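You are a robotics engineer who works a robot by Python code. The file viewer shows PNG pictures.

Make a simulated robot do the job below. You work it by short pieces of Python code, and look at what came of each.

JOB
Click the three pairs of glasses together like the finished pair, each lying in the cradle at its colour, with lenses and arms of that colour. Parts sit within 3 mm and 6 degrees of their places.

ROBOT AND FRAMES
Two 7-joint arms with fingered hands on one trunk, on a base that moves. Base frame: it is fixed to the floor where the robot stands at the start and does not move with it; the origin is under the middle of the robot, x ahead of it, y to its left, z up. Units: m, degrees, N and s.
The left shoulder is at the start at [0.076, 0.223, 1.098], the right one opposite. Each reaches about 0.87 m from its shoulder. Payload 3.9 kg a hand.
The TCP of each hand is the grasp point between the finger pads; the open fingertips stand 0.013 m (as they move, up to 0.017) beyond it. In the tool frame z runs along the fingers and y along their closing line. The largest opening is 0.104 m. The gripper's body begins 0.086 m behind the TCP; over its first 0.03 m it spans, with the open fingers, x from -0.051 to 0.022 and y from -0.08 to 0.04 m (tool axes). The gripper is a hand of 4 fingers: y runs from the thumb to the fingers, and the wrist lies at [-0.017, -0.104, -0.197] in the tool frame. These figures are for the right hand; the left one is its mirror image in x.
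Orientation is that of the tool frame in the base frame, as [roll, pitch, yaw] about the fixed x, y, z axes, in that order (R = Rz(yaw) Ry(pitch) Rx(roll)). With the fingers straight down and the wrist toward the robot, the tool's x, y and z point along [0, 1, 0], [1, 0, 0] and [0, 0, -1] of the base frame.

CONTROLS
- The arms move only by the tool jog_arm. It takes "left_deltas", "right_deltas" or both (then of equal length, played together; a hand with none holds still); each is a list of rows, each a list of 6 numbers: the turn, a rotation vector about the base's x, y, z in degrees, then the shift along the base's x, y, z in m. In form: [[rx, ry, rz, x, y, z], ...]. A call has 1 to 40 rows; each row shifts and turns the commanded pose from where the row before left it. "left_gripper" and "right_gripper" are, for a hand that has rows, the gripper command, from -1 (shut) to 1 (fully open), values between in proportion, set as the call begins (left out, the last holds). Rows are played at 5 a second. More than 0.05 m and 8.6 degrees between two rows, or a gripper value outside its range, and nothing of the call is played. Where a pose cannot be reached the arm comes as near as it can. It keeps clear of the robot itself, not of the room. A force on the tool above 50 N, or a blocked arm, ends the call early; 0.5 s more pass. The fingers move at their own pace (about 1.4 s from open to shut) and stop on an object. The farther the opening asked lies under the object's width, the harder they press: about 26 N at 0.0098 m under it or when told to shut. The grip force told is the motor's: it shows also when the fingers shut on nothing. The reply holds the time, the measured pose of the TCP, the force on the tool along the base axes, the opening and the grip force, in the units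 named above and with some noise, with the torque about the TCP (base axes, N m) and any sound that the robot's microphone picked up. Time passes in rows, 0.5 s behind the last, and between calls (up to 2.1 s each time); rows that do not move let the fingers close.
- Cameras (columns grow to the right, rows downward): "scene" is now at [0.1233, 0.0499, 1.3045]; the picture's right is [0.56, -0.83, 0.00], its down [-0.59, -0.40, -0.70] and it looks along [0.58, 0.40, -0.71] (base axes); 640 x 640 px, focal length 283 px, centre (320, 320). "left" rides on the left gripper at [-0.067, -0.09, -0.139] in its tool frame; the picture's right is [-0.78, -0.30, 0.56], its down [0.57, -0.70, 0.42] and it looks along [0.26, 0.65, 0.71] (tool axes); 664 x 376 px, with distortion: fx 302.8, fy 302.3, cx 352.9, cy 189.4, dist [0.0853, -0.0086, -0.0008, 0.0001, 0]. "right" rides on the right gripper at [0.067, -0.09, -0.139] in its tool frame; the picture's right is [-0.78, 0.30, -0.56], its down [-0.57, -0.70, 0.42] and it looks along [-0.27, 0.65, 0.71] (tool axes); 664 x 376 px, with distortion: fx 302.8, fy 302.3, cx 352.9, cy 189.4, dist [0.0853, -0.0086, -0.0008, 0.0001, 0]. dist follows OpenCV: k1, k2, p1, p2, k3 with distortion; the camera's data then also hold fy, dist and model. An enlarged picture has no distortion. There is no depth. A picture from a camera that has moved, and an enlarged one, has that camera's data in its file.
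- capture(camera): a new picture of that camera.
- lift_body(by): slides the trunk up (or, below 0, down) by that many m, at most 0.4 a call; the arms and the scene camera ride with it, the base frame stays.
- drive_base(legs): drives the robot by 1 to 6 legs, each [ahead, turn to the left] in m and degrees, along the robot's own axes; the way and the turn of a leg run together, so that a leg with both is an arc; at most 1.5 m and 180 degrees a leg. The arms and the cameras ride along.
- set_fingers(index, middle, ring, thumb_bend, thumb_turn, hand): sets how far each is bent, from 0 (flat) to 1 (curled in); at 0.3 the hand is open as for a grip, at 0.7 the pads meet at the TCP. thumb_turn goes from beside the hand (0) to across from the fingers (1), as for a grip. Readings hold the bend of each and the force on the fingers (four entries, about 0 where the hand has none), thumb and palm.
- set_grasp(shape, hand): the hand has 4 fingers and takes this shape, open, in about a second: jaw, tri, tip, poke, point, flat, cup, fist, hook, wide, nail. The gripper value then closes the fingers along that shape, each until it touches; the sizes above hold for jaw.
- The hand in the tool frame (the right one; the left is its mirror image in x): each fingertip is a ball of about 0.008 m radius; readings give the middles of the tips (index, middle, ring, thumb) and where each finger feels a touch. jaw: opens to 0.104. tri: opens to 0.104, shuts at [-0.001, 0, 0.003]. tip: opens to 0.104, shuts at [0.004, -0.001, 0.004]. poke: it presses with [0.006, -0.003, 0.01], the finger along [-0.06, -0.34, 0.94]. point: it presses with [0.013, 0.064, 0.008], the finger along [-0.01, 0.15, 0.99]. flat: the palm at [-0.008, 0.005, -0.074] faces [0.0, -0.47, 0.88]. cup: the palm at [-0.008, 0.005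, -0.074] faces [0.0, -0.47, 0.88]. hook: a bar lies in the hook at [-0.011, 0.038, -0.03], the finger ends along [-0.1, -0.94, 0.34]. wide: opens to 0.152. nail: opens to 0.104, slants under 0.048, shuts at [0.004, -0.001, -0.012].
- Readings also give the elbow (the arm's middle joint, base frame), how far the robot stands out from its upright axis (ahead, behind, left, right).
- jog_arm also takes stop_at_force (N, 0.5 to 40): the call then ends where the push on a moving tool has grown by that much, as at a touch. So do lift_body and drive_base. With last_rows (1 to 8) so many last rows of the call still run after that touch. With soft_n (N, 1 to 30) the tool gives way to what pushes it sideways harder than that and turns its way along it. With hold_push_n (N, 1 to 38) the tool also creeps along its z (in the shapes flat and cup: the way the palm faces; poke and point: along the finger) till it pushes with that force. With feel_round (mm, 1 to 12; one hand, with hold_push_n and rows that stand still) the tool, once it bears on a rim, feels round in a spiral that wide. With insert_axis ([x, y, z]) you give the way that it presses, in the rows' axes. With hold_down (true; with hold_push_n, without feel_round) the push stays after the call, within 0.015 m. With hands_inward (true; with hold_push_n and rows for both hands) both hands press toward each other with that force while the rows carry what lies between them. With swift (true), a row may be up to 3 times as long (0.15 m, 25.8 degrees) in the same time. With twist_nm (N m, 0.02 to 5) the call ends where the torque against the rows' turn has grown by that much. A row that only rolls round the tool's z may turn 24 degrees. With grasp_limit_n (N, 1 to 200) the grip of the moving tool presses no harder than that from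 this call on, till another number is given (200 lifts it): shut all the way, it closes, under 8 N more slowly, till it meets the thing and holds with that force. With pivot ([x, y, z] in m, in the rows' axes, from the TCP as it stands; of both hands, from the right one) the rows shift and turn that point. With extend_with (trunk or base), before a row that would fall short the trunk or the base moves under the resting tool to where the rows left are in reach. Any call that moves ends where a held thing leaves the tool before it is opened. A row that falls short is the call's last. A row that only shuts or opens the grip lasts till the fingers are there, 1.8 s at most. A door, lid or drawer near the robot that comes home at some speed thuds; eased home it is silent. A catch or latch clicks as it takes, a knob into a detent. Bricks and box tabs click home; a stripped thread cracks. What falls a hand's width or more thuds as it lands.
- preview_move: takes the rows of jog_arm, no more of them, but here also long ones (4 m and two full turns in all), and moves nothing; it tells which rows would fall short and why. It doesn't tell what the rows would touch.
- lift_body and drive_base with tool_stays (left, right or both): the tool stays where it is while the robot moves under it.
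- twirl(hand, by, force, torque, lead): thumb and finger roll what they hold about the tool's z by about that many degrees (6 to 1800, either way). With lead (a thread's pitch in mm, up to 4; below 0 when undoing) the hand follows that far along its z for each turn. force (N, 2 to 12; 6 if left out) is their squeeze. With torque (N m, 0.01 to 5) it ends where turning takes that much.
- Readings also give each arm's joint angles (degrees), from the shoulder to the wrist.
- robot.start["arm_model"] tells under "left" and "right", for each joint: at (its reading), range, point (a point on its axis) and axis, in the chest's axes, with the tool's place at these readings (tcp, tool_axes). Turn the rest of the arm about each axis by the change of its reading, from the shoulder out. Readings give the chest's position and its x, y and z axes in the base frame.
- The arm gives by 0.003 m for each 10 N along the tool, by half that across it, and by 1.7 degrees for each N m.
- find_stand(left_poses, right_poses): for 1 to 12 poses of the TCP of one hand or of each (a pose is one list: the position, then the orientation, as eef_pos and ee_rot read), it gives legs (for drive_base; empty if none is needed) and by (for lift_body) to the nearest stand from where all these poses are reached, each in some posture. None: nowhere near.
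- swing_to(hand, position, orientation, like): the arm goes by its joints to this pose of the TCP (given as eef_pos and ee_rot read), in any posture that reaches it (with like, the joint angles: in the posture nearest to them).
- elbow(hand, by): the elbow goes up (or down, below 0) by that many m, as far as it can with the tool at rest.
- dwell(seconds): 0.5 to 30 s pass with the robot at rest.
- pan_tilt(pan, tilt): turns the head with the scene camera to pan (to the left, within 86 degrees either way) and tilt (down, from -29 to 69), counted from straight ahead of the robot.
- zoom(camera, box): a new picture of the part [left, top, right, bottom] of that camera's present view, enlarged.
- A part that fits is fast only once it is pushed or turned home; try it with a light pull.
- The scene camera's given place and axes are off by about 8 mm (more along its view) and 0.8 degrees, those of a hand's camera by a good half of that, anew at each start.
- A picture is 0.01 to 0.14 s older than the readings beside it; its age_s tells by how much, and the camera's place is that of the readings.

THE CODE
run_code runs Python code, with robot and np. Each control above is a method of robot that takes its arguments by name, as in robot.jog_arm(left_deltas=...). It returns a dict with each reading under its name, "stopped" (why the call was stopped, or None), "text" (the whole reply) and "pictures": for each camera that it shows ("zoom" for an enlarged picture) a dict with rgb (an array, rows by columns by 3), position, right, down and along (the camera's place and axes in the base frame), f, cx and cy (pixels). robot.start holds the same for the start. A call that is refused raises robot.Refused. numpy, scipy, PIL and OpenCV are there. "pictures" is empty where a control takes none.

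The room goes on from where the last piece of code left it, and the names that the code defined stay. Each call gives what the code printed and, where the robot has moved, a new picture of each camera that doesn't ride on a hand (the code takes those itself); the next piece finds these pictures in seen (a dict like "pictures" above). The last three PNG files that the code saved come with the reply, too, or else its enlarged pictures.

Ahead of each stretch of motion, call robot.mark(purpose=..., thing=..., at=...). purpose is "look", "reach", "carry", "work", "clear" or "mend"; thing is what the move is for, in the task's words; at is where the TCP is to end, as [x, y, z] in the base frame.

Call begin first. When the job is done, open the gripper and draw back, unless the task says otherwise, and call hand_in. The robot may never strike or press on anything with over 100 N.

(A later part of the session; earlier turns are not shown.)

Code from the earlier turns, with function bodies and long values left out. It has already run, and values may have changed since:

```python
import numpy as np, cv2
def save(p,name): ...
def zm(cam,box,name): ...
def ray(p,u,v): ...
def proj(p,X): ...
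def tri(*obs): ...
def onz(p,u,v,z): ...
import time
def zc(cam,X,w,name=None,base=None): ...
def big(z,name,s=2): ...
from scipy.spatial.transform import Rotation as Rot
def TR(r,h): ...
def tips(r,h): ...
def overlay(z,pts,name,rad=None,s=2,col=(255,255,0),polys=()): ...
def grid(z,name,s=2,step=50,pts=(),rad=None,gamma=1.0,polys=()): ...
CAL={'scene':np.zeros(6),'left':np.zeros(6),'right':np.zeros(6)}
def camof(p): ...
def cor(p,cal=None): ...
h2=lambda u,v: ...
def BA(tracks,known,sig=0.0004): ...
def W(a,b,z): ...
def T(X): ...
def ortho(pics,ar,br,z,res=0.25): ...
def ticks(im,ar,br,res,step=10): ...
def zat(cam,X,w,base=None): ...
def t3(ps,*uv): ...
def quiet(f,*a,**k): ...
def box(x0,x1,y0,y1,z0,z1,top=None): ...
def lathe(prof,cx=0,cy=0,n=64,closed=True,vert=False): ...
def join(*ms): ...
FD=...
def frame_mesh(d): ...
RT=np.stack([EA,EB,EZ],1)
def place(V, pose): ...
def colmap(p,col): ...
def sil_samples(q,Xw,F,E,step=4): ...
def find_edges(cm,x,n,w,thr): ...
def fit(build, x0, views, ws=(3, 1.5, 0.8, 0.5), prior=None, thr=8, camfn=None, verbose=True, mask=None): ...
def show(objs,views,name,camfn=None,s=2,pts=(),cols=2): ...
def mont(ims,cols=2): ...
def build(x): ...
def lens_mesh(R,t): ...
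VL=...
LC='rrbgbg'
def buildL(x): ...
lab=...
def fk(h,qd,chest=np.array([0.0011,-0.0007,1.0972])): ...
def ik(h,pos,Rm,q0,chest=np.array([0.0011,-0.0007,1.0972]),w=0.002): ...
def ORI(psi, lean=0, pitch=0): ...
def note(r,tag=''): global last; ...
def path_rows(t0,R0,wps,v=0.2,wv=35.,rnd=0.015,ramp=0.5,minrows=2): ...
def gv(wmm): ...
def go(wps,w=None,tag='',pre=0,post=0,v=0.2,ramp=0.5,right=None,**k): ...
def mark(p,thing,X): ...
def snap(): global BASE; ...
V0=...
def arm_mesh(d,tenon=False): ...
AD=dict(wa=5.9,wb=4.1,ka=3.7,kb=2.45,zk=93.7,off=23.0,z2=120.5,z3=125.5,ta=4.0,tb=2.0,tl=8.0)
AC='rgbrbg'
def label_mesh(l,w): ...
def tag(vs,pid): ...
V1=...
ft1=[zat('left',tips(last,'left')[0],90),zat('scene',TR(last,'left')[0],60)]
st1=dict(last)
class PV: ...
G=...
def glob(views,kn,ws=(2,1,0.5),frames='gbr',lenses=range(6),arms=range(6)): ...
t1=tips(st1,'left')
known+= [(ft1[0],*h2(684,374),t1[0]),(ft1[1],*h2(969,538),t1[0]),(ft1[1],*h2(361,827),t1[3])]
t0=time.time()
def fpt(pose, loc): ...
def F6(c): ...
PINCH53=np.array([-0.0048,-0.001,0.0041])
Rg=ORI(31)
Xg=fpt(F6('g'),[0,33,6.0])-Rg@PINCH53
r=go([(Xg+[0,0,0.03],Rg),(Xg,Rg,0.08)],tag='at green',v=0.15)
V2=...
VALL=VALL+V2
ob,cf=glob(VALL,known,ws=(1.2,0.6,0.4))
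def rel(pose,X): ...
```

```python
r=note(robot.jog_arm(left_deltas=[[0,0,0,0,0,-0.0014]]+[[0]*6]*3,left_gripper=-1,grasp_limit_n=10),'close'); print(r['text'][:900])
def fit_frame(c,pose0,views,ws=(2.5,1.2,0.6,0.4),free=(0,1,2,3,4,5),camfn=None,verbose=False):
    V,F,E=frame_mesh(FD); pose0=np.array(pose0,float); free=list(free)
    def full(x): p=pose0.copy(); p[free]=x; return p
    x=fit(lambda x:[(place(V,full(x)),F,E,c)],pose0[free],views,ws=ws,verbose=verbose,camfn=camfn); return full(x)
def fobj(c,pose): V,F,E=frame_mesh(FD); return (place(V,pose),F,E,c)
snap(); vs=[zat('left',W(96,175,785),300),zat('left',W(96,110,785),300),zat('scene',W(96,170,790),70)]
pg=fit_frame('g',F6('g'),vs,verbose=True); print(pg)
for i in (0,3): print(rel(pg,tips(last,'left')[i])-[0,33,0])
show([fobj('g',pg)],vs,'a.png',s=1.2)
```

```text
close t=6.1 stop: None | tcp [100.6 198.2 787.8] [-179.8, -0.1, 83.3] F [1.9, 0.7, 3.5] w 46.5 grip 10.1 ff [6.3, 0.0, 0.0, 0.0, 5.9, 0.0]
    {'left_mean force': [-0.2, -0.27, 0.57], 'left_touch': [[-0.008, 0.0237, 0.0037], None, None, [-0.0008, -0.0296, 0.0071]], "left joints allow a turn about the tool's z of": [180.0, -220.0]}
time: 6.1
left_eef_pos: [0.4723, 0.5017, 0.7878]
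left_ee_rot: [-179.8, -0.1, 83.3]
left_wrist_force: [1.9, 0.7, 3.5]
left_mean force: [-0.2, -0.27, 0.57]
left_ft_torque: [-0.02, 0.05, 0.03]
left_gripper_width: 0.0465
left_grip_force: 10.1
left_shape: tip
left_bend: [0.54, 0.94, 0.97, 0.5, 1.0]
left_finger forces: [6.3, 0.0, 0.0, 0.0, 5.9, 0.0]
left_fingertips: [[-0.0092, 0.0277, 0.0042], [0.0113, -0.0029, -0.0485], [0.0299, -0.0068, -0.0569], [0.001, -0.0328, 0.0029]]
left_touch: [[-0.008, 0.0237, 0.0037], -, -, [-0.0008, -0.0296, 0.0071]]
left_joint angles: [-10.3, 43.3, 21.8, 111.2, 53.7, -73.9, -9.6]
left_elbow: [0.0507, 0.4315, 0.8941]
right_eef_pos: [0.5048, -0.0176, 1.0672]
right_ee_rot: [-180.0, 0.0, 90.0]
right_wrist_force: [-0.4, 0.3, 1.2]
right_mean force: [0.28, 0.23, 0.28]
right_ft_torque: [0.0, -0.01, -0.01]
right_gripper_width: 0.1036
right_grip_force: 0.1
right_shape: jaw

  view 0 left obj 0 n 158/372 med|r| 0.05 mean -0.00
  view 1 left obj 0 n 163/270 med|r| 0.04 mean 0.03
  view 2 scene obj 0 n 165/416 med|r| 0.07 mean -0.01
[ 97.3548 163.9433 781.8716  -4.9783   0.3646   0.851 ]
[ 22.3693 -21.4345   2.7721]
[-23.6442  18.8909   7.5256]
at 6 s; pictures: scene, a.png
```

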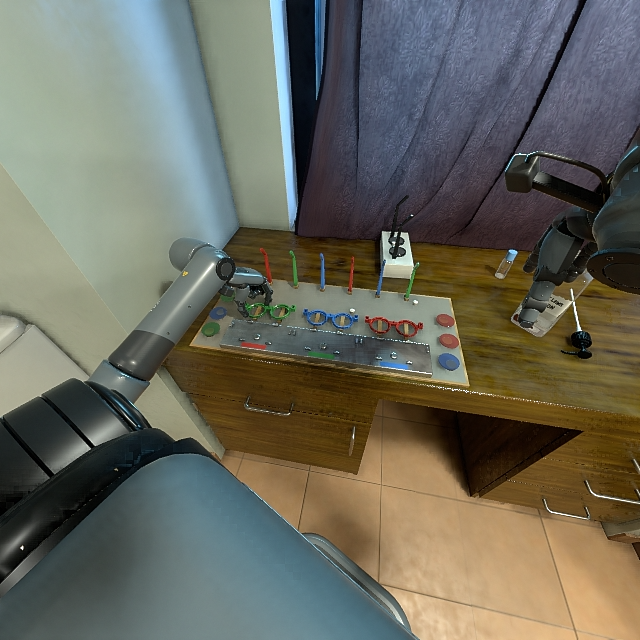

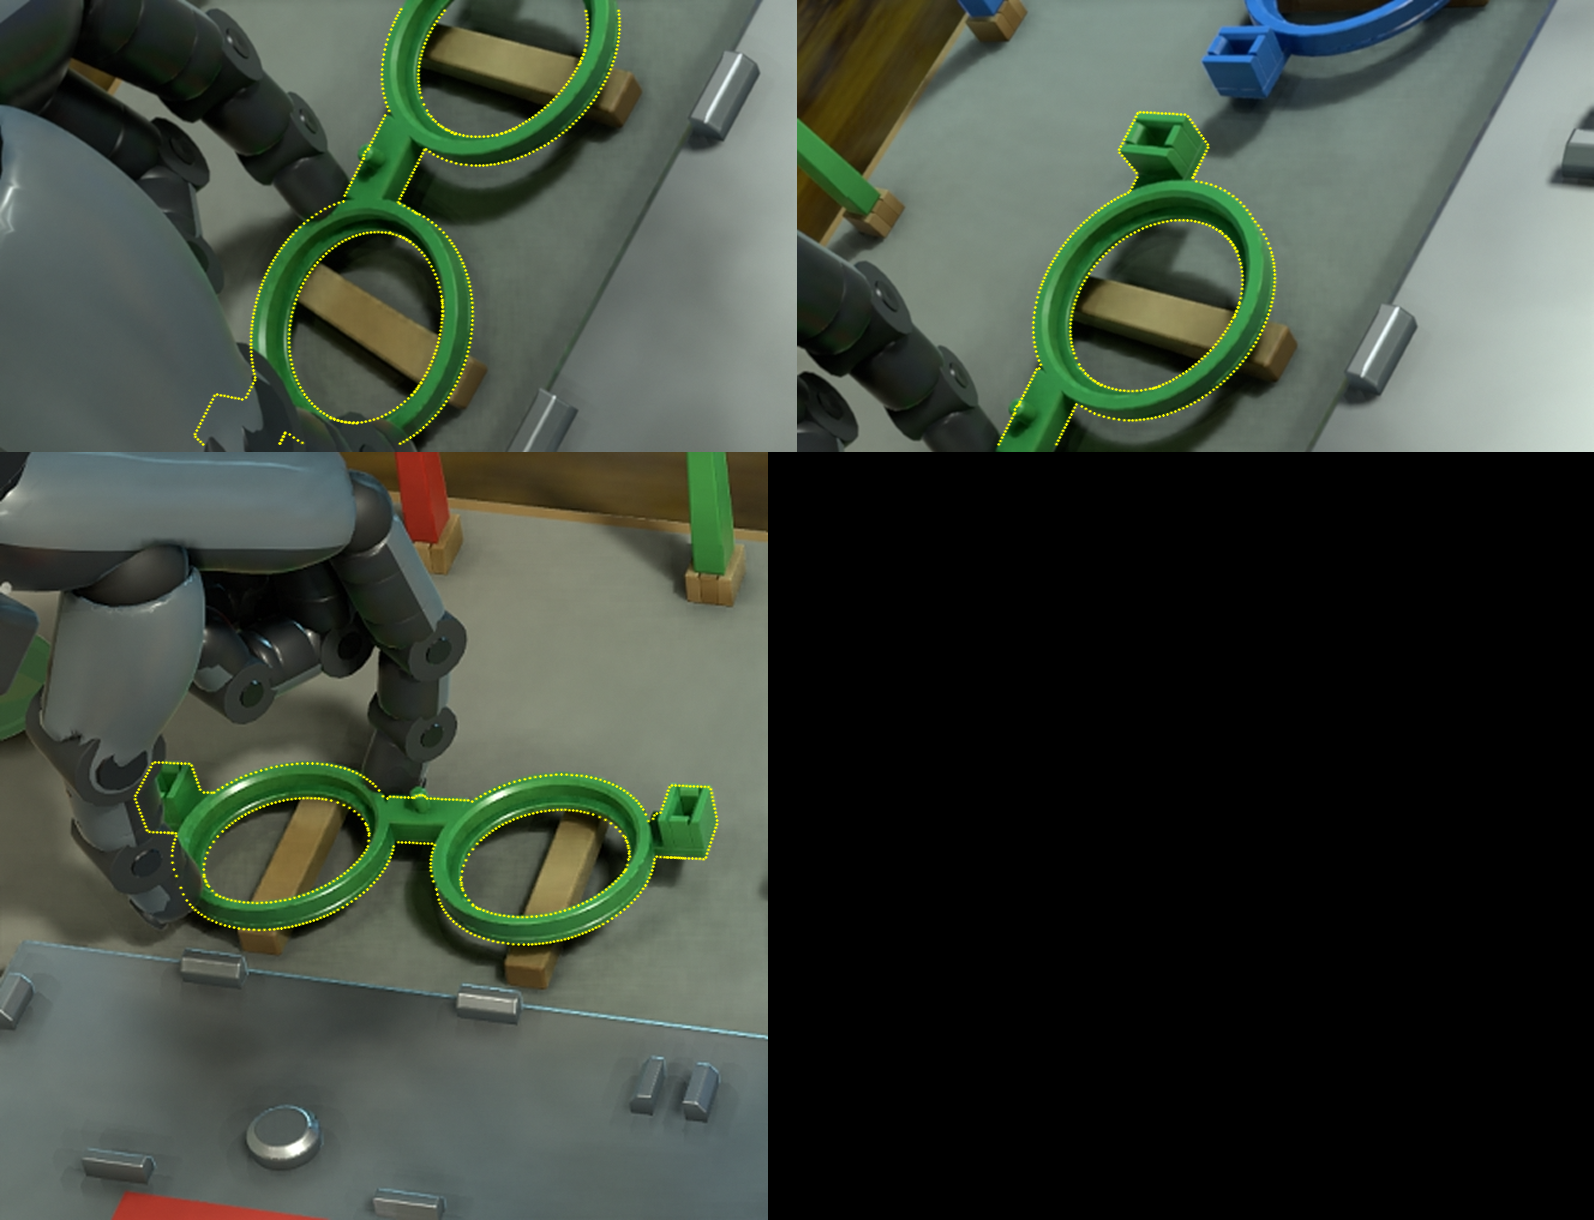

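```python
def pose2M(pose):
    M=np.eye(4); M[:3,:3]=RT@Rot.from_euler('xyz',pose[3:6],degrees=True).as_matrix(); M[:3,3]=W(*pose[:3]); return M
def M2pose(M): return np.r_[T(M[:3,3]),Rot.from_matrix(RT.T@M[:3,:3]).as_euler('xyz',degrees=True)]
def HM(r=None):
    t,R=TR(r or last,'left'); M=np.eye(4); M[:3,:3]=R; M[:3,3]=t; return M
inh=np.linalg.inv(HM())@pose2M(pg)
t,R=TR(last,'left'); mark('carry','green frame',W(21,36,797))
r=go([(t+[0,0,0.032],None)],tag='lift',v=0.08)
snap(); pe=M2pose(HM()@inh); print('expected',pe,r['left_fingertips'],r.get('left_touch'))
vs=[zat('left',fpt(pe,[0,15,0]),300),zat('left',fpt(pe,[0,-45,0]),300),zat('scene',fpt(pe,[0,0,0]),70)]
pg=fit_frame('g',pe,vs,ws=(5,2.5,1.2,0.6,0.4),verbose=True); print(pg)
for i in (0,3): print(rel(pg,tips(last,'left')[i])-[0,33,0])
show([fobj('g',pg)],vs,'a.png',s=1.2)
```

```text
lift[4] t=7.2 stop: None | tcp [101.5 198.4 821.5] [-179.8, -0.1, 83.3] F [-0.3, 0.2, -0.9] w 35.6 grip 9.7 ff [8.8, 0.0, 0.0, 0.0, 11.5, 0.0]
    {'left_touch': [[-0.0074, 0.0179, 0.0048], None, None, [0.0012, -0.0329, 0.0112]], "left joints allow a turn about the tool's z of": [180.0, -230.0]}
    err mm [0.98 0.22 1.7 ] deg  elbow [-308.  313.  906.] chest z 1.0974
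expected [ 98.3309 164.161  815.5716  -4.9783   0.3646   0.851 ] [[-0.0091, 0.0234, 0.0038], [0.0109, -0.0021, -0.0572], [0.0302, -0.005, -0.064], [0.0011, -0.0296, 0.0031]] [[-0.0074, 0.0179, 0.0048], None, None, [0.0012, -0.0329, 0.0112]]
  view 0 left obj 0 n 114/367 med|r| 0.06 mean -0.01
  view 1 left obj 0 n 91/299 med|r| 0.08 mean 0.04
  view 2 scene obj 0 n 79/425 med|r| 0.11 mean -0.05
[ 91.1615 167.4723 816.5096 -11.9608  -0.422   -0.2808]
[ 25.6915 -22.2234   3.2067]
[-14.6518  12.5899  11.8081]
at 7 s; pictures: scene, a.png
```

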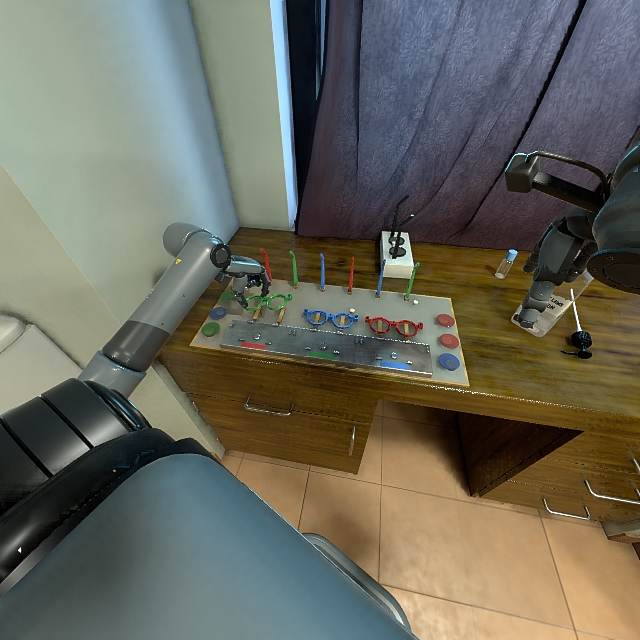

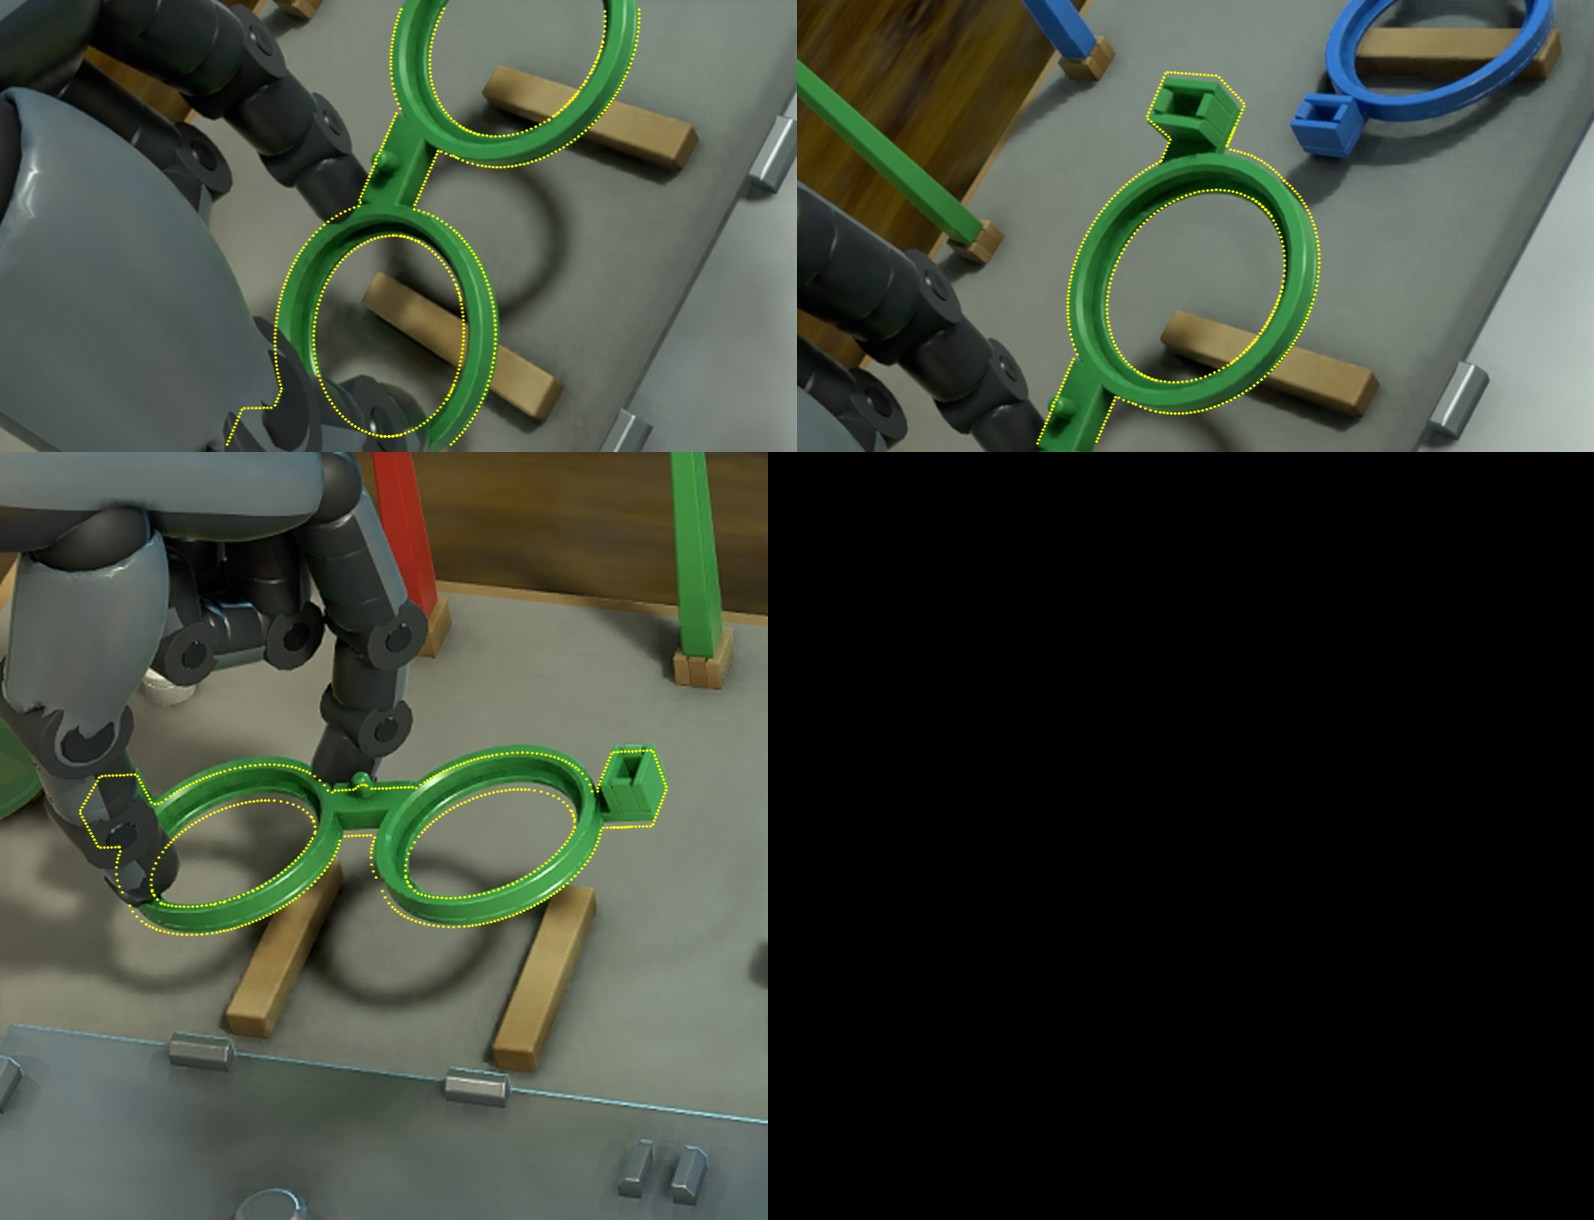

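```python
tp=tips(last,'left')
a=zat('scene',tp[3],25); grid(cor(a),'a.png',pts=tp[[0,3]],rad=0.008,gamma=0.6,s=1.5)
b=zat('left',tp[3],200); grid(cor(b),'b.png',pts=tp[[0,3]],rad=0.008,gamma=0.6)
c=zat('scene',tp[0],25); grid(cor(c),'c.png',pts=tp[[0,3]],rad=0.008,gamma=0.6,s=1.5)
print(a['age_s'],b['age_s'],[v['age_s'] for v in vs],last['left_bend'])
```

```text
0.039 0.039 [0.039, 0.039, 0.039] [0.59, 1.0, 1.0, 0.55, 1.0]
at 7 s; pictures: a.png, b.png, c.png
```

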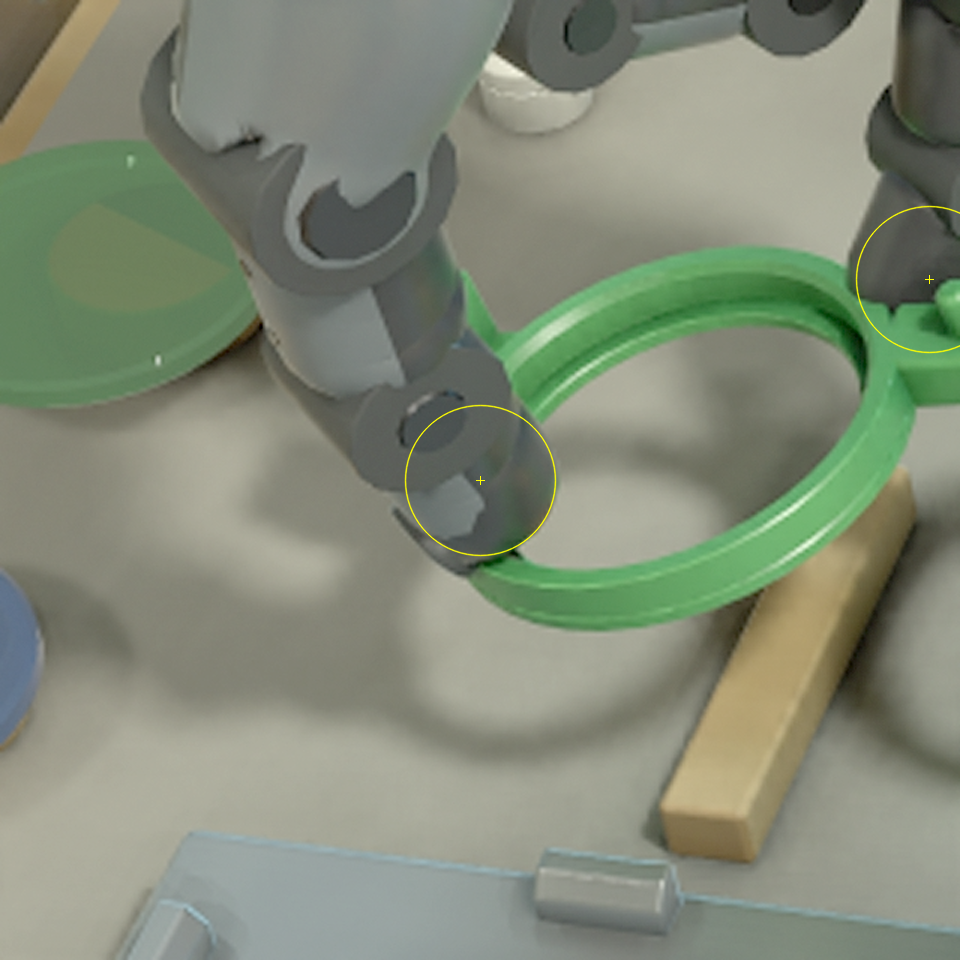

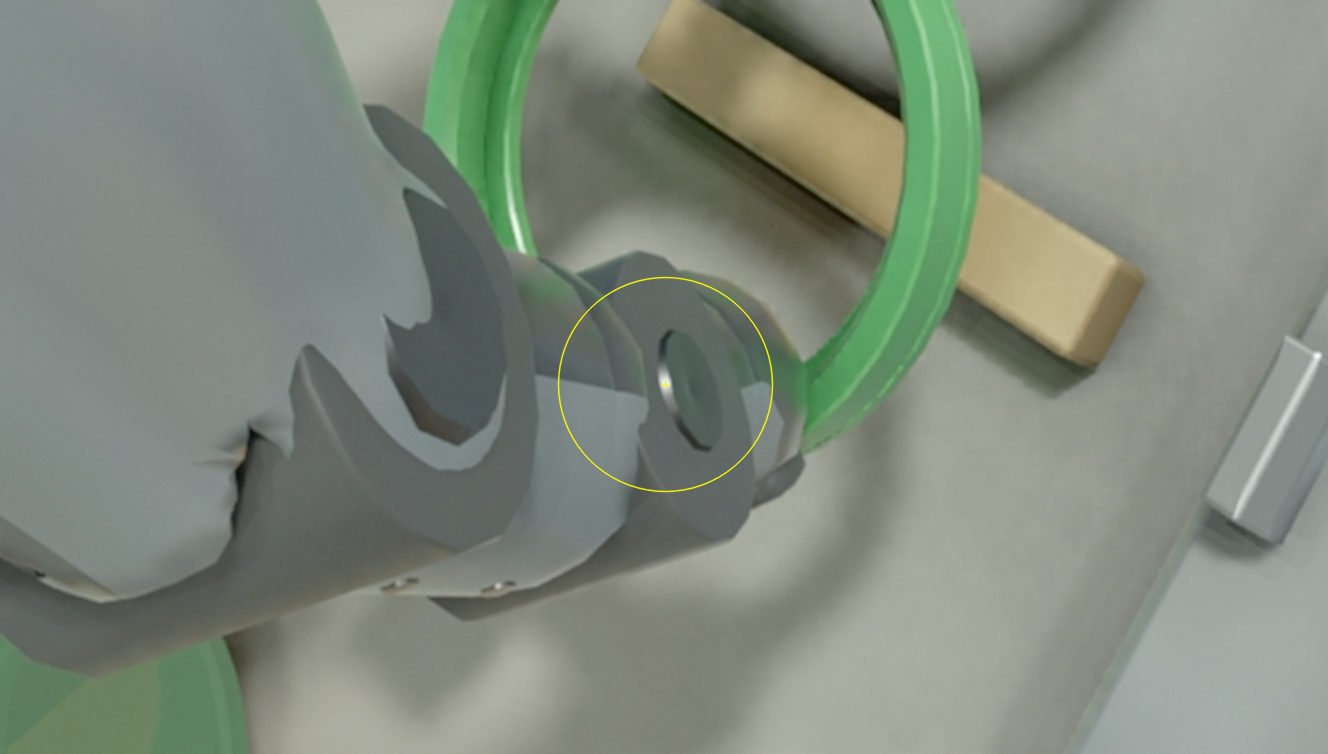

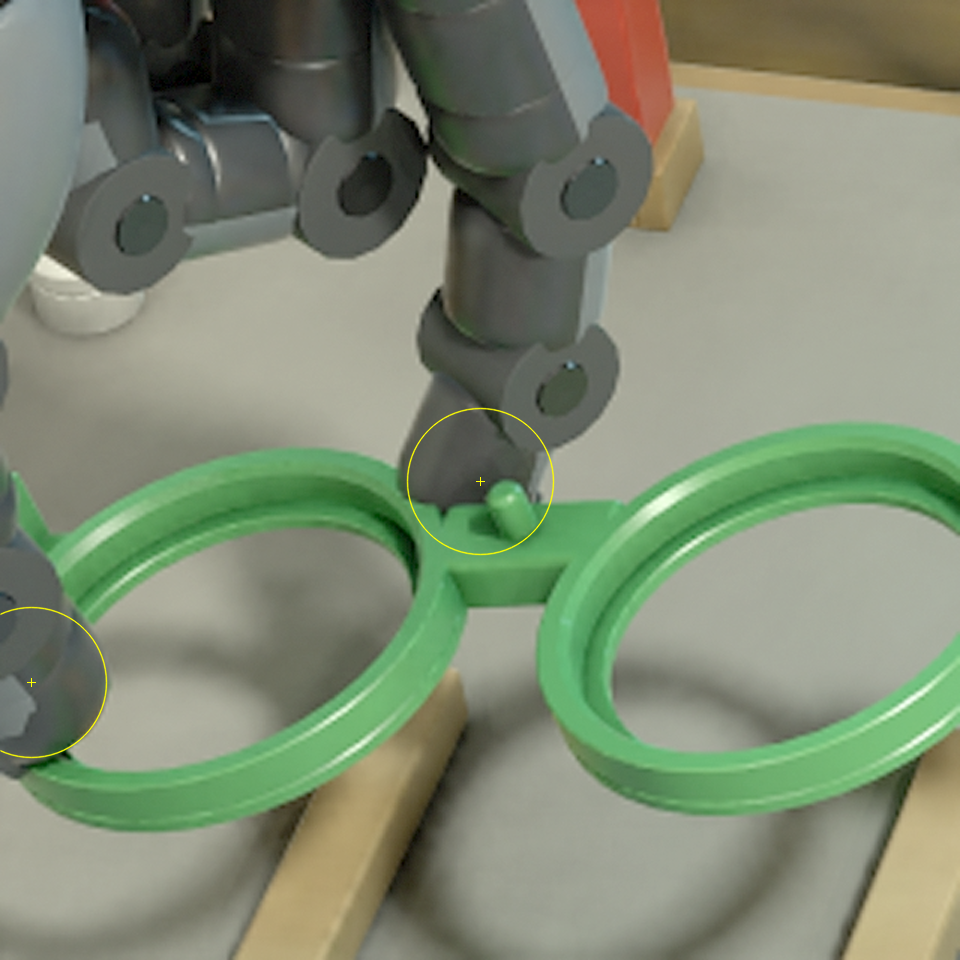

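```python
vs+= [zat('right',fpt(pg,[0,-40,0]),110)]
pg2=fit_frame('g',pg,vs,ws=(3,2,2,1.2,0.8,0.6,0.4),verbose=True); print(pg2)
for i in (0,3): print(rel(pg2,tips(last,'left')[i])-[0,33,0])
show([fobj('g',pg2)],vs,'a.png',s=1.2)
```

```text
view 0 left obj 0 n 127/362 med|r| 0.07 mean 0.02
  view 1 left obj 0 n 123/301 med|r| 0.06 mean 0.03
  view 2 scene obj 0 n 56/429 med|r| 0.08 mean -0.01
[ 91.0772 167.4742 816.5304 -11.9542  -0.6937  -0.1453]
[ 25.806  -22.2544   3.0516]
[-14.4463  12.6138  11.8549]
at 7 s; pictures: a.png
```

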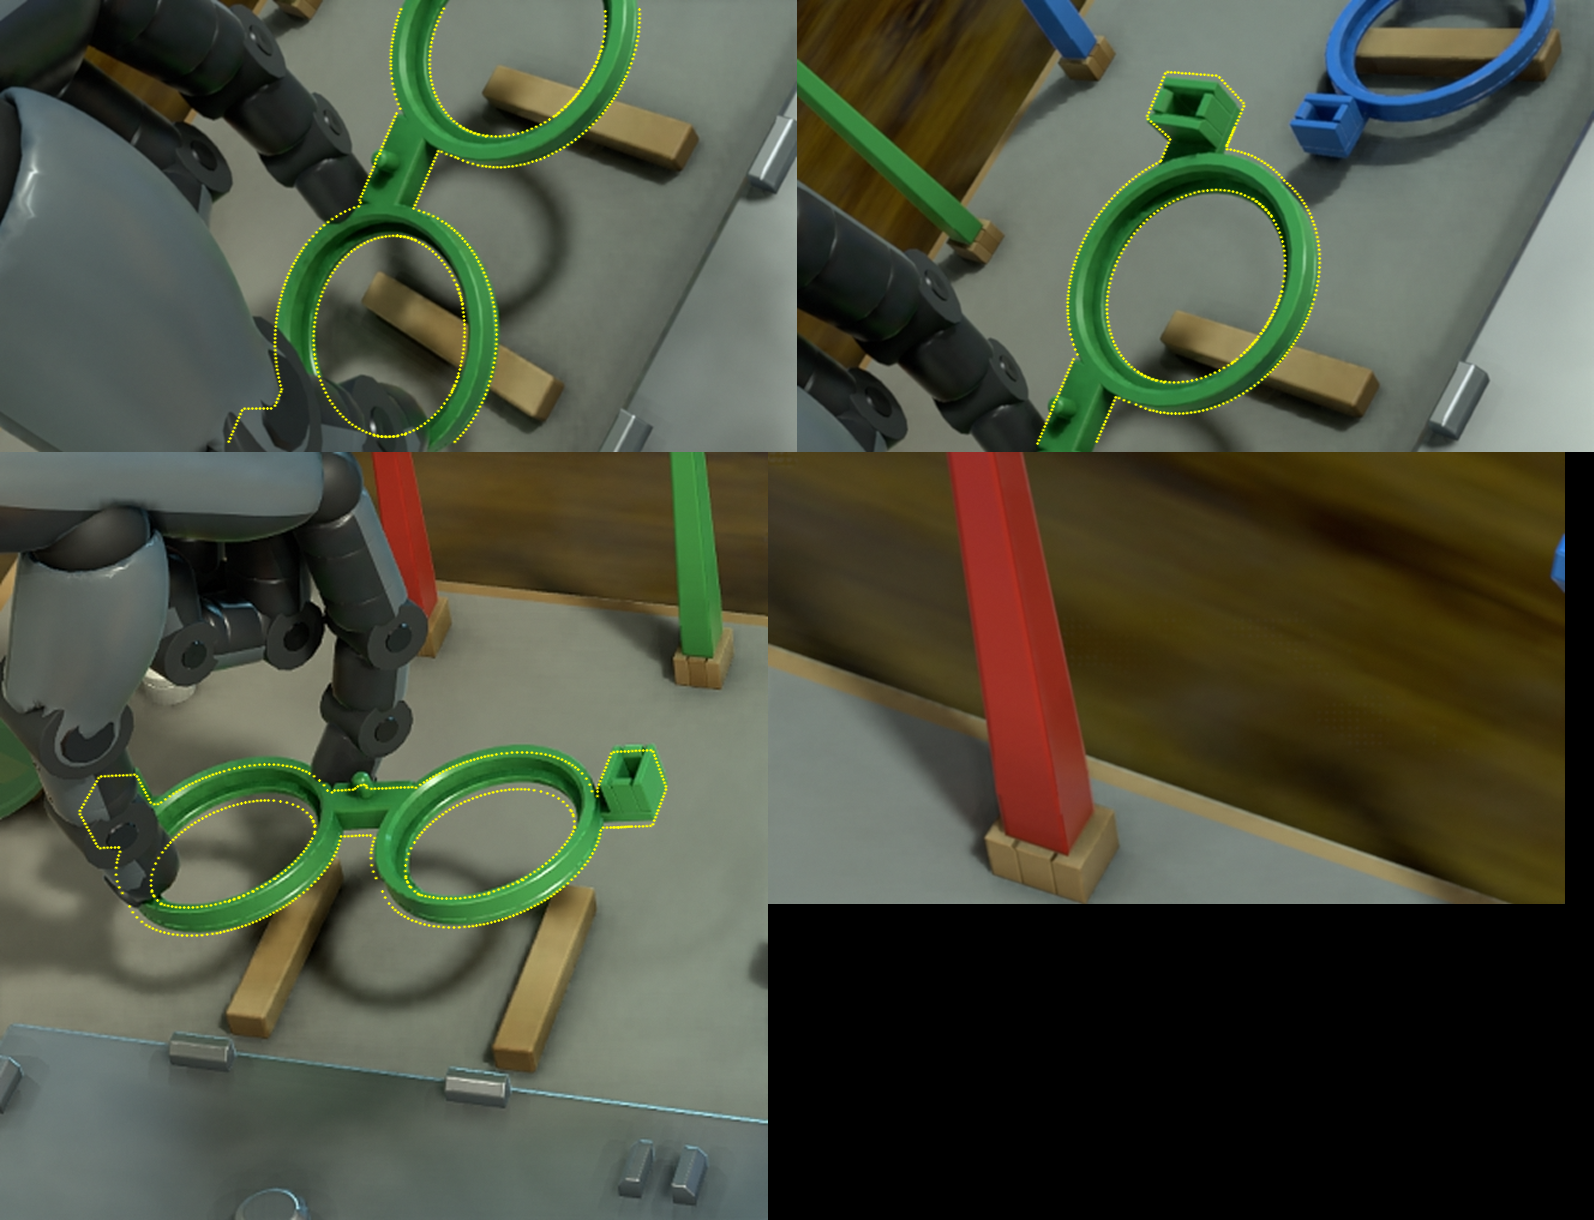

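```python
cf0=lambda p:cor(p)
for k in ('NL','FL','FR','NR','nearstopL_NLb','nearstopL_NRb','nearstopR_NRb','farstopL_NLb','farstopL_NRb','farstopR_NRb','endR_NLb','btn'):
    print(k,np.round(T(tri(*[(cor(p),u,v) for p,u,v in lab[k]])[0]),1))
pg=fit_frame('g',pg2,vs[:2],ws=(1.2,0.6,0.4)); print(pg)
inh=np.linalg.inv(HM())@pose2M(pg)
def cradle(c):
    l=G['lab']; s={'r':1,'g':0,'b':-1}[c]; p=T(fpt([l[0],l[1],l[2]-0.15,0,0,l[3]],[41.3,s*l[4],0])); return np.r_[p,0,0,l[3]]
def hand_for(pose,inh,dz=0):
    M=pose2M(np.array(pose)+[0,0,dz,0,0,0])@np.linalg.inv(inh); return M[:3,3],M[:3,:3]
print(cradle('g')); X,Rm=hand_for(cradle('g'),inh,13); print(T(X),Rot.from_matrix(Rm).as_euler('xyz',degrees=True))
mark('carry','green frame',X-[0,0,0.012])
r=go([(X+[0,0,0.012],Rm),(X,Rm,0.06)],tag='over cradle',v=0.13,post=2)
snap(); pe=M2pose(HM()@inh); print('expected',pe,r['left_fingertips'],r.get('left_touch'))
vs=[zat('left',fpt(pe,[0,15,0]),300),zat('left',fpt(pe,[0,-45,0]),300),zat('scene',fpt(pe,[-10,0,0]),80)]
pg=fit_frame('g',pe,vs,ws=(4,2.5,1.2,0.6,0.4),verbose=True); print(pg)
show([fobj('g',pg)],vs,'a.png',s=1.2)
```

```text
NL [ -28.1 -131.4  787. ]
FL [ -16.3 -131.2  786.6]
FR [ -16.4 -191.   787.6]
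NR [ -28.  -191.1  787. ]
nearstopL_NLb [ -13.8 -121.3  787.2]
nearstopL_NRb [ -13.4 -135.2  786.8]
nearstopR_NRb [ -13.  -201.3  786.4]
farstopL_NLb [  46.2 -121.1  786.4]
farstopL_NRb [  46.3 -135.   786.3]
farstopR_NRb [  46.3 -200.8  786.8]
endR_NLb [  25.4 -233.5  785.9]
btn [   3.  -161.   792.7]
[ 92.7322 166.9101 814.1816 -11.5906  -2.6044   0.5963]
[ 18.5743   0.7622 786.7523   0.       0.       0.1825]
[ 27.9362  30.1561 812.8143] [-171.4738   -8.5991   82.5163]
over cradle[13] t=9.9 stop: None | tcp [ 27.4  30.1 812.4] [-171.2, -8.8, 82.7] F [0.0, -0.4, 0.6] w 35.6 grip 10.0 ff [8.7, 0.0, 0.1, 0.1, 10.6, 0.0]
    {'left_mean force': [0.24, -0.35, -0.37], 'left_touch': [[-0.0066, 0.0185, 0.0053], None, None, [0.0005, -0.0326, 0.0116]], "left joints allow a turn about the tool's z of": [220.0, -90.0]}
    err mm [-0.53 -0.07 -0.41] deg [0.31 0.12 0.23] elbow [-273.  283.  892.] chest z 1.0974
expected [ 18.1343   0.7275 799.1978   0.3137   0.1231   0.408 ] [[-0.0091, 0.0234, 0.0038], [0.0109, -0.0021, -0.0572], [0.0302, -0.005, -0.064], [0.0011, -0.0296, 0.0031]] [[-0.0066, 0.0185, 0.0053], None, None, [0.0005, -0.0326, 0.0116]]
  view 0 left obj 0 n 180/382 med|r| 0.05 mean 0.03
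  view 1 left obj 0 n 181/283 med|r| 0.05 mean 0.02
  view 2 scene obj 0 n 120/444 med|r| 0.16 mean 0.00
[ 20.2934   2.2727 799.7238   1.334   -1.2708   0.2817]
at 10 s; pictures: scene, a.png
```

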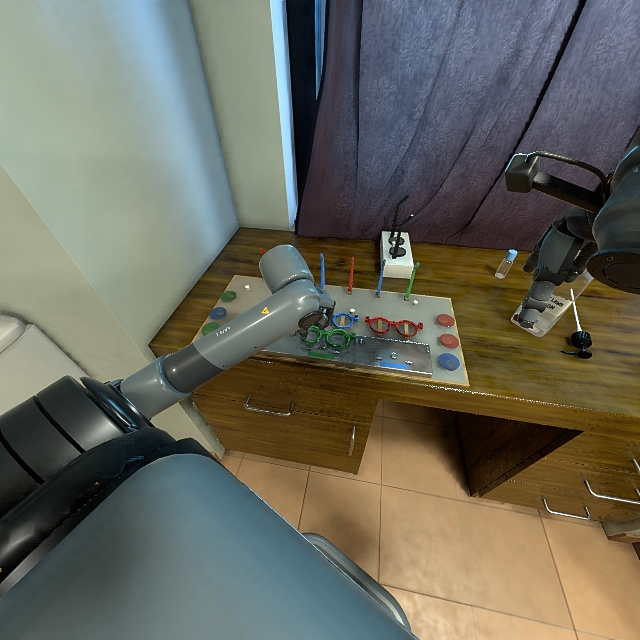

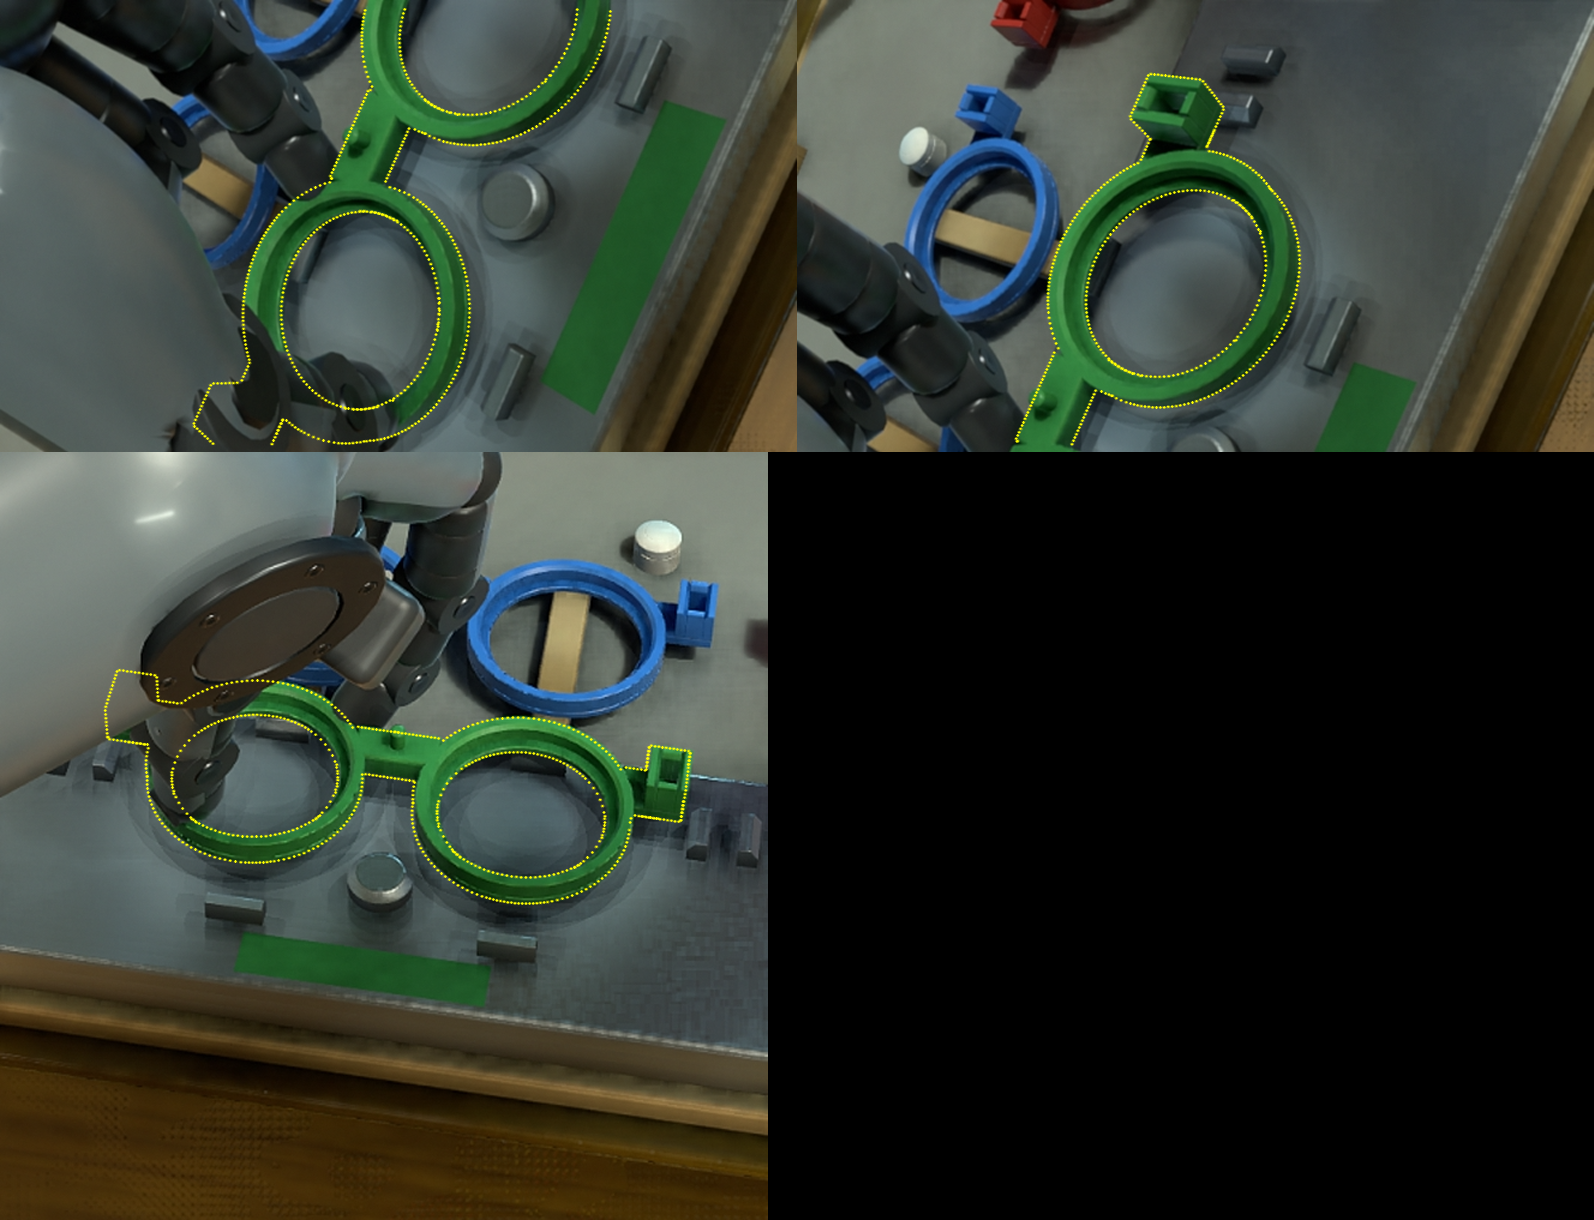

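```python
MESH={'frame':frame_mesh(FD),'lens':lens_mesh(G['ld'][0],G['ld'][1]),'arm':arm_mesh(AD),'armT':arm_mesh(AD,True),'label':label_mesh(G['lab'][5],G['lab'][6])}
STAT={}
l=G['lab']
for c,s in zip('rgb',(1,0,-1)): STAT['label'+c]=('label',np.r_[T(fpt([l[0],l[1],l[2],0,0,l[3]],[0,s*l[4],0])),0,0,l[3]],c)
for c in 'br': STAT['frame'+c]=('frame',F6(c),c)
for i in range(6):
    f=G['arm'][i]; STAT['arm%d'%i]=('arm',np.array([f[0],f[1],G['za'],f[2],f[3],f[4]]),AC[i])
    STAT['lens%d'%i]=('lens',np.array([*G['lens'][i],G['ld'][2],0,0,0]),LC[i])
def mob(kind,pose,c): V,F,E=MESH[kind]; return (place(V,pose),F,E,c)
def measure(mov,views,stat=None,ws=(3,1.5,0.8,0.4),name='a.png',verbose=False,s=1.2,pts=(),mask=None,sl=(0.8,0.2)):
    # mov: list of (kind,pose,col,sig6). returns poses, hand camera correction
    stat=[STAT[k] for k in (stat if stat is not None else STAT)]; so=[mob(*o) for o in stat]
    cams=sorted({p['cam'] for p in views}); nm=len(mov); sg={'left':sl,'scene':(0.3,0.05),'right':(0.5,0.1)}
    x0=np.r_[np.concatenate([m[1] for m in mov]) if nm else [],np.zeros(6*len(cams))]
    sig=np.r_[np.concatenate([np.broadcast_to(m[3],6) for m in mov]) if nm else [],np.concatenate([[sg[c][0]]*3+[sg[c][1]]*3 for c in cams])]
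    def build(x): return [mob(m[0],x[6*i:6*i+6],m[2]) for i,m in enumerate(mov)]+so
    def camfn(x,p):
        j=6*(nm+cams.index(p['cam'])); c=x[j:j+6]; return cor(p,{p['cam']:CAL[p['cam']]+np.r_[c[:3]/1000,np.radians(c[3:])]})
    x=fit(build,x0,views,ws=ws,prior=lambda x:0.3*(x-x0)/sig,camfn=camfn,verbose=verbose,mask=mask)
    global lastcf; lastcf=lambda p:camfn(x,p)
    if name: show(build(x),views,name,camfn=lastcf,s=s,pts=pts)
    out=[x[6*i:6*i+6] for i in range(nm)]
    for m,o in zip(mov,out): print(m[0],m[2],np.round(o,2))
    # shift of the true TCP against the read one, as the hand camera tells it
    d=np.zeros(3)
    if 'left' in cams:
        p=[v for v in views if v['cam']=='left'][0]; a,b=cor(p),lastcf(p); Ra=np.stack([a['right'],a['down'],a['along']],1); Rb=np.stack([b['right'],b['down'],b['along']],1)
        t=TR(last,'left')[0]; d=T(b['position']+Rb@Ra.T@(t-a['position']))-T(t)
    print('cams',{c:np.round(x[6*(nm+i):6*(nm+i)+6],2).tolist() for i,c in enumerate(cams)},'tcp true-read',np.round(d,2))
    return out,d
vs.append(zat('right',fpt(pg,[0,-60,0]),150))
(pg,),d=measure([('frame',pg,'g',10)],vs,verbose=True); print(pg-cradle('g'))
```

```text
view 0 left obj 0 n 179/386 med|r| 0.04 mean 0.01
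  view 0 left obj 2 n 254/314 med|r| 0.02 mean 0.01
  view 0 left obj 4 n 53/229 med|r| 0.05 mean -0.03
  view 1 left obj 0 n 177/286 med|r| 0.04 mean 0.02
  view 1 left obj 2 n 71/90 med|r| 0.02 mean 0.02
  view 1 left obj 4 n 108/257 med|r| 0.04 mean -0.00
  view 1 left obj 5 n 19/33 med|r| 0.05 mean -0.02
  view 2 scene obj 0 n 240/449 med|r| 0.03 mean 0.01
  view 2 scene obj 2 n 186/240 med|r| 0.03 mean -0.00
  view 2 scene obj 4 n 154/391 med|r| 0.04 mean -0.01
  view 3 right obj 5 n 138/206 med|r| 0.03 mean 0.00
frame g [ 19.77   1.59 800.74   1.21  -1.37   0.13]
cams {'left': [-0.15, -0.42, -1.27, 0.11, 0.04, 0.04], 'right': [0.01, 0.02, -0.01, -0.01, 0.0, -0.0], 'scene': [0.0, -0.0, 0.02, 0.0, 0.0, -0.01]} tcp true-read [-0.52 -0.71  1.11]
[ 1.2001  0.8257 13.9838  1.2077 -1.3675 -0.056 ]
at 10 s; pictures: a.png
```

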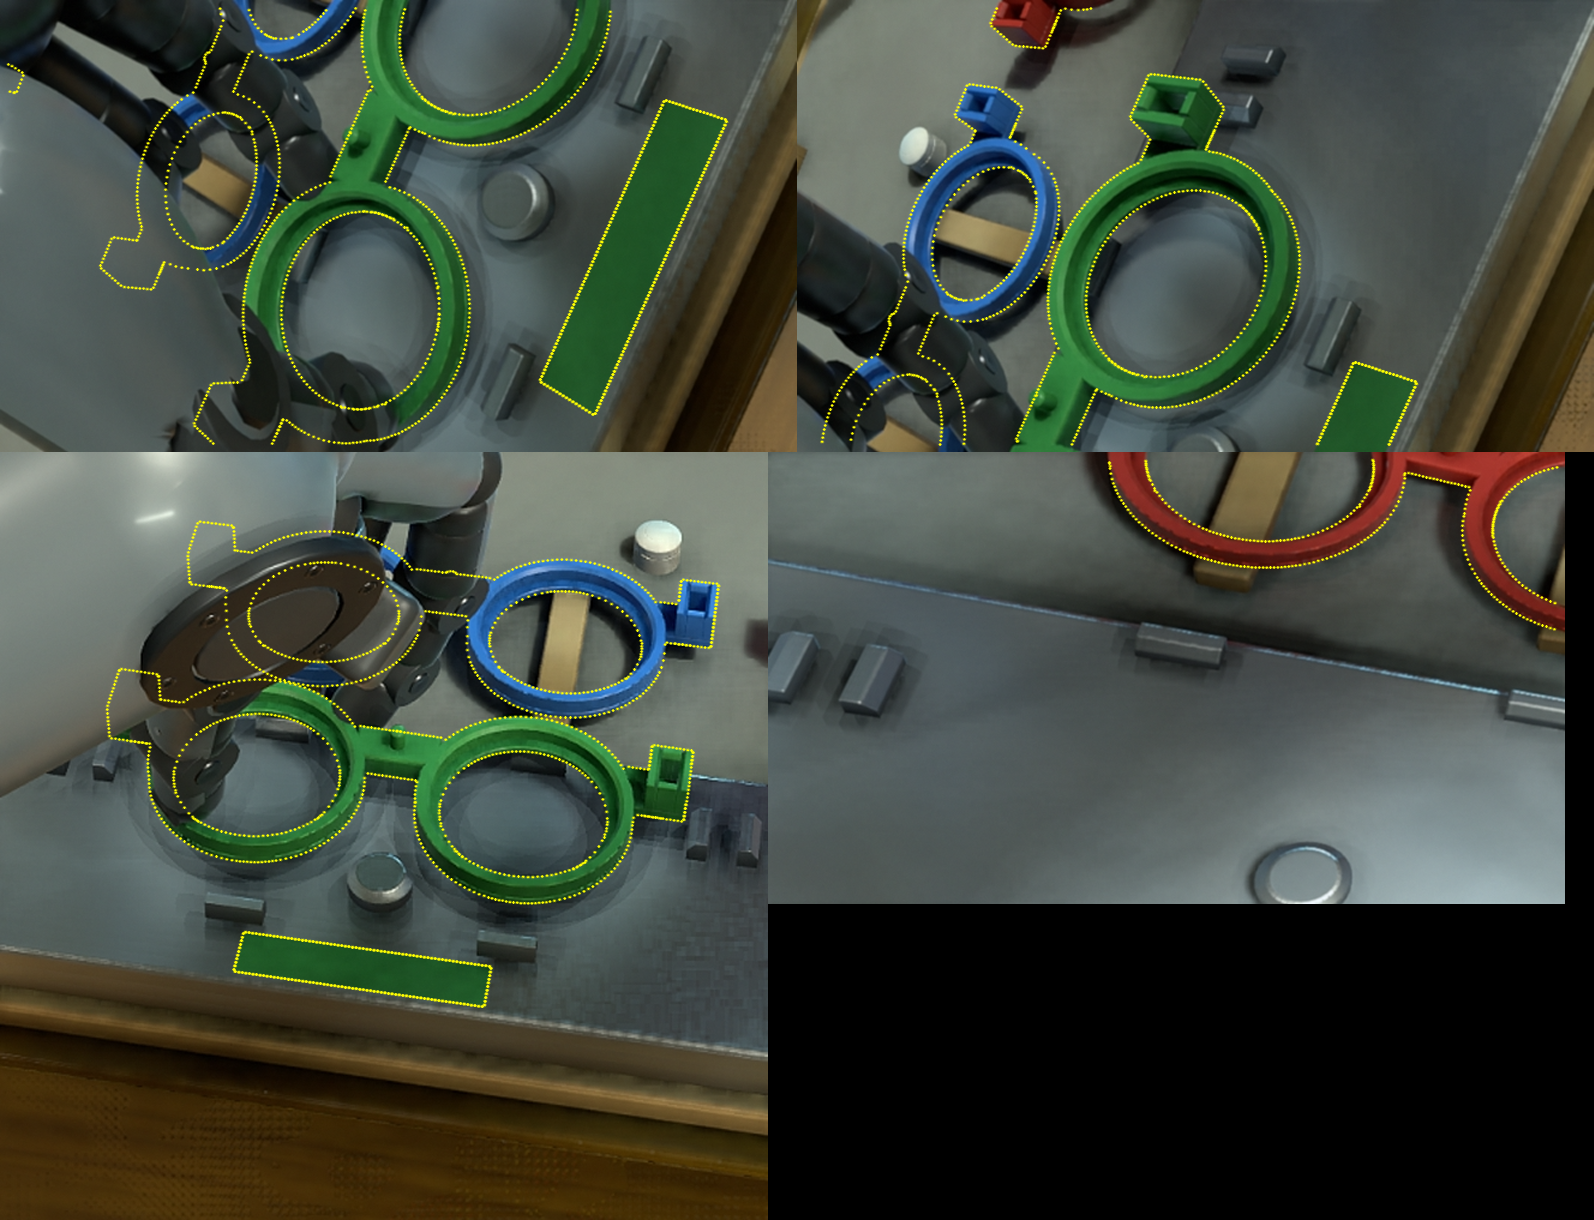

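```python
inh=np.linalg.inv(HM())@pose2M(pg)
X1,Rm=hand_for(cradle('g'),inh,8); X,Rm=hand_for(cradle('g'),inh,4.0)
mark('carry','green frame',X)
r=go([(X1,Rm,0.02),(X,Rm,0.01)],tag='lower',post=1,stop_at_force=2.5,ramp=0.3)
print(r['left_fingertips'],r.get('left_touch'))
snap(); pe=M2pose(HM()@inh); print('expected',pe)
def fviews(pe): return [zat('left',fpt(pe,[0,15,0]),300),zat('left',fpt(pe,[0,-45,0]),300),zat('scene',fpt(pe,[-10,0,0]),80)]
vs=fviews(pe); (pg,),d=measure([('frame',pe,'g',10)],vs); print(pg-cradle('g'))
```

```text
lower[7] t=11.5 stop: None | tcp [ 27.8  29.  802. ] [-170.9, -7.1, 82.7] F [-0.1, -0.6, 1.7] w 35.5 grip 10.1 ff [11.0, 0.0, 0.0, 0.0, 10.5, 0.0]
    {'left_touch': [[-0.0081, 0.0189, 0.0055], None, None, [0.0001, -0.0339, 0.0132]], "left joints allow a turn about the tool's z of": [220.0, -60.0]}
    err mm [ 1.35 -0.48  0.37] deg [-0.08 -0.22  0.  ] elbow [-277.  284.  888.] chest z 1.0975
[[-0.0087, 0.0215, 0.0041], [0.0109, -0.0021, -0.0572], [0.0304, -0.0044, -0.064], [0.0004, -0.0302, 0.0039]] [[-0.0081, 0.0189, 0.0055], None, None, [0.0001, -0.0339, 0.0132]]
expected [ 19.9701   0.2699 791.1364  -0.0815  -0.2201   0.1859]
frame g [ 18.9    1.24 792.06  -0.13  -0.45   0.83]
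cams {'left': [-1.19, 0.77, 0.05, -0.07, -0.1, 0.17], 'scene': [-0.01, 0.02, -0.0, 0.0, -0.0, -0.0]} tcp true-read [0.78 1.53 0.71]
[ 0.3276  0.4737  5.3035 -0.1337 -0.45    0.6497]
at 12 s; pictures: scene, a.png
```

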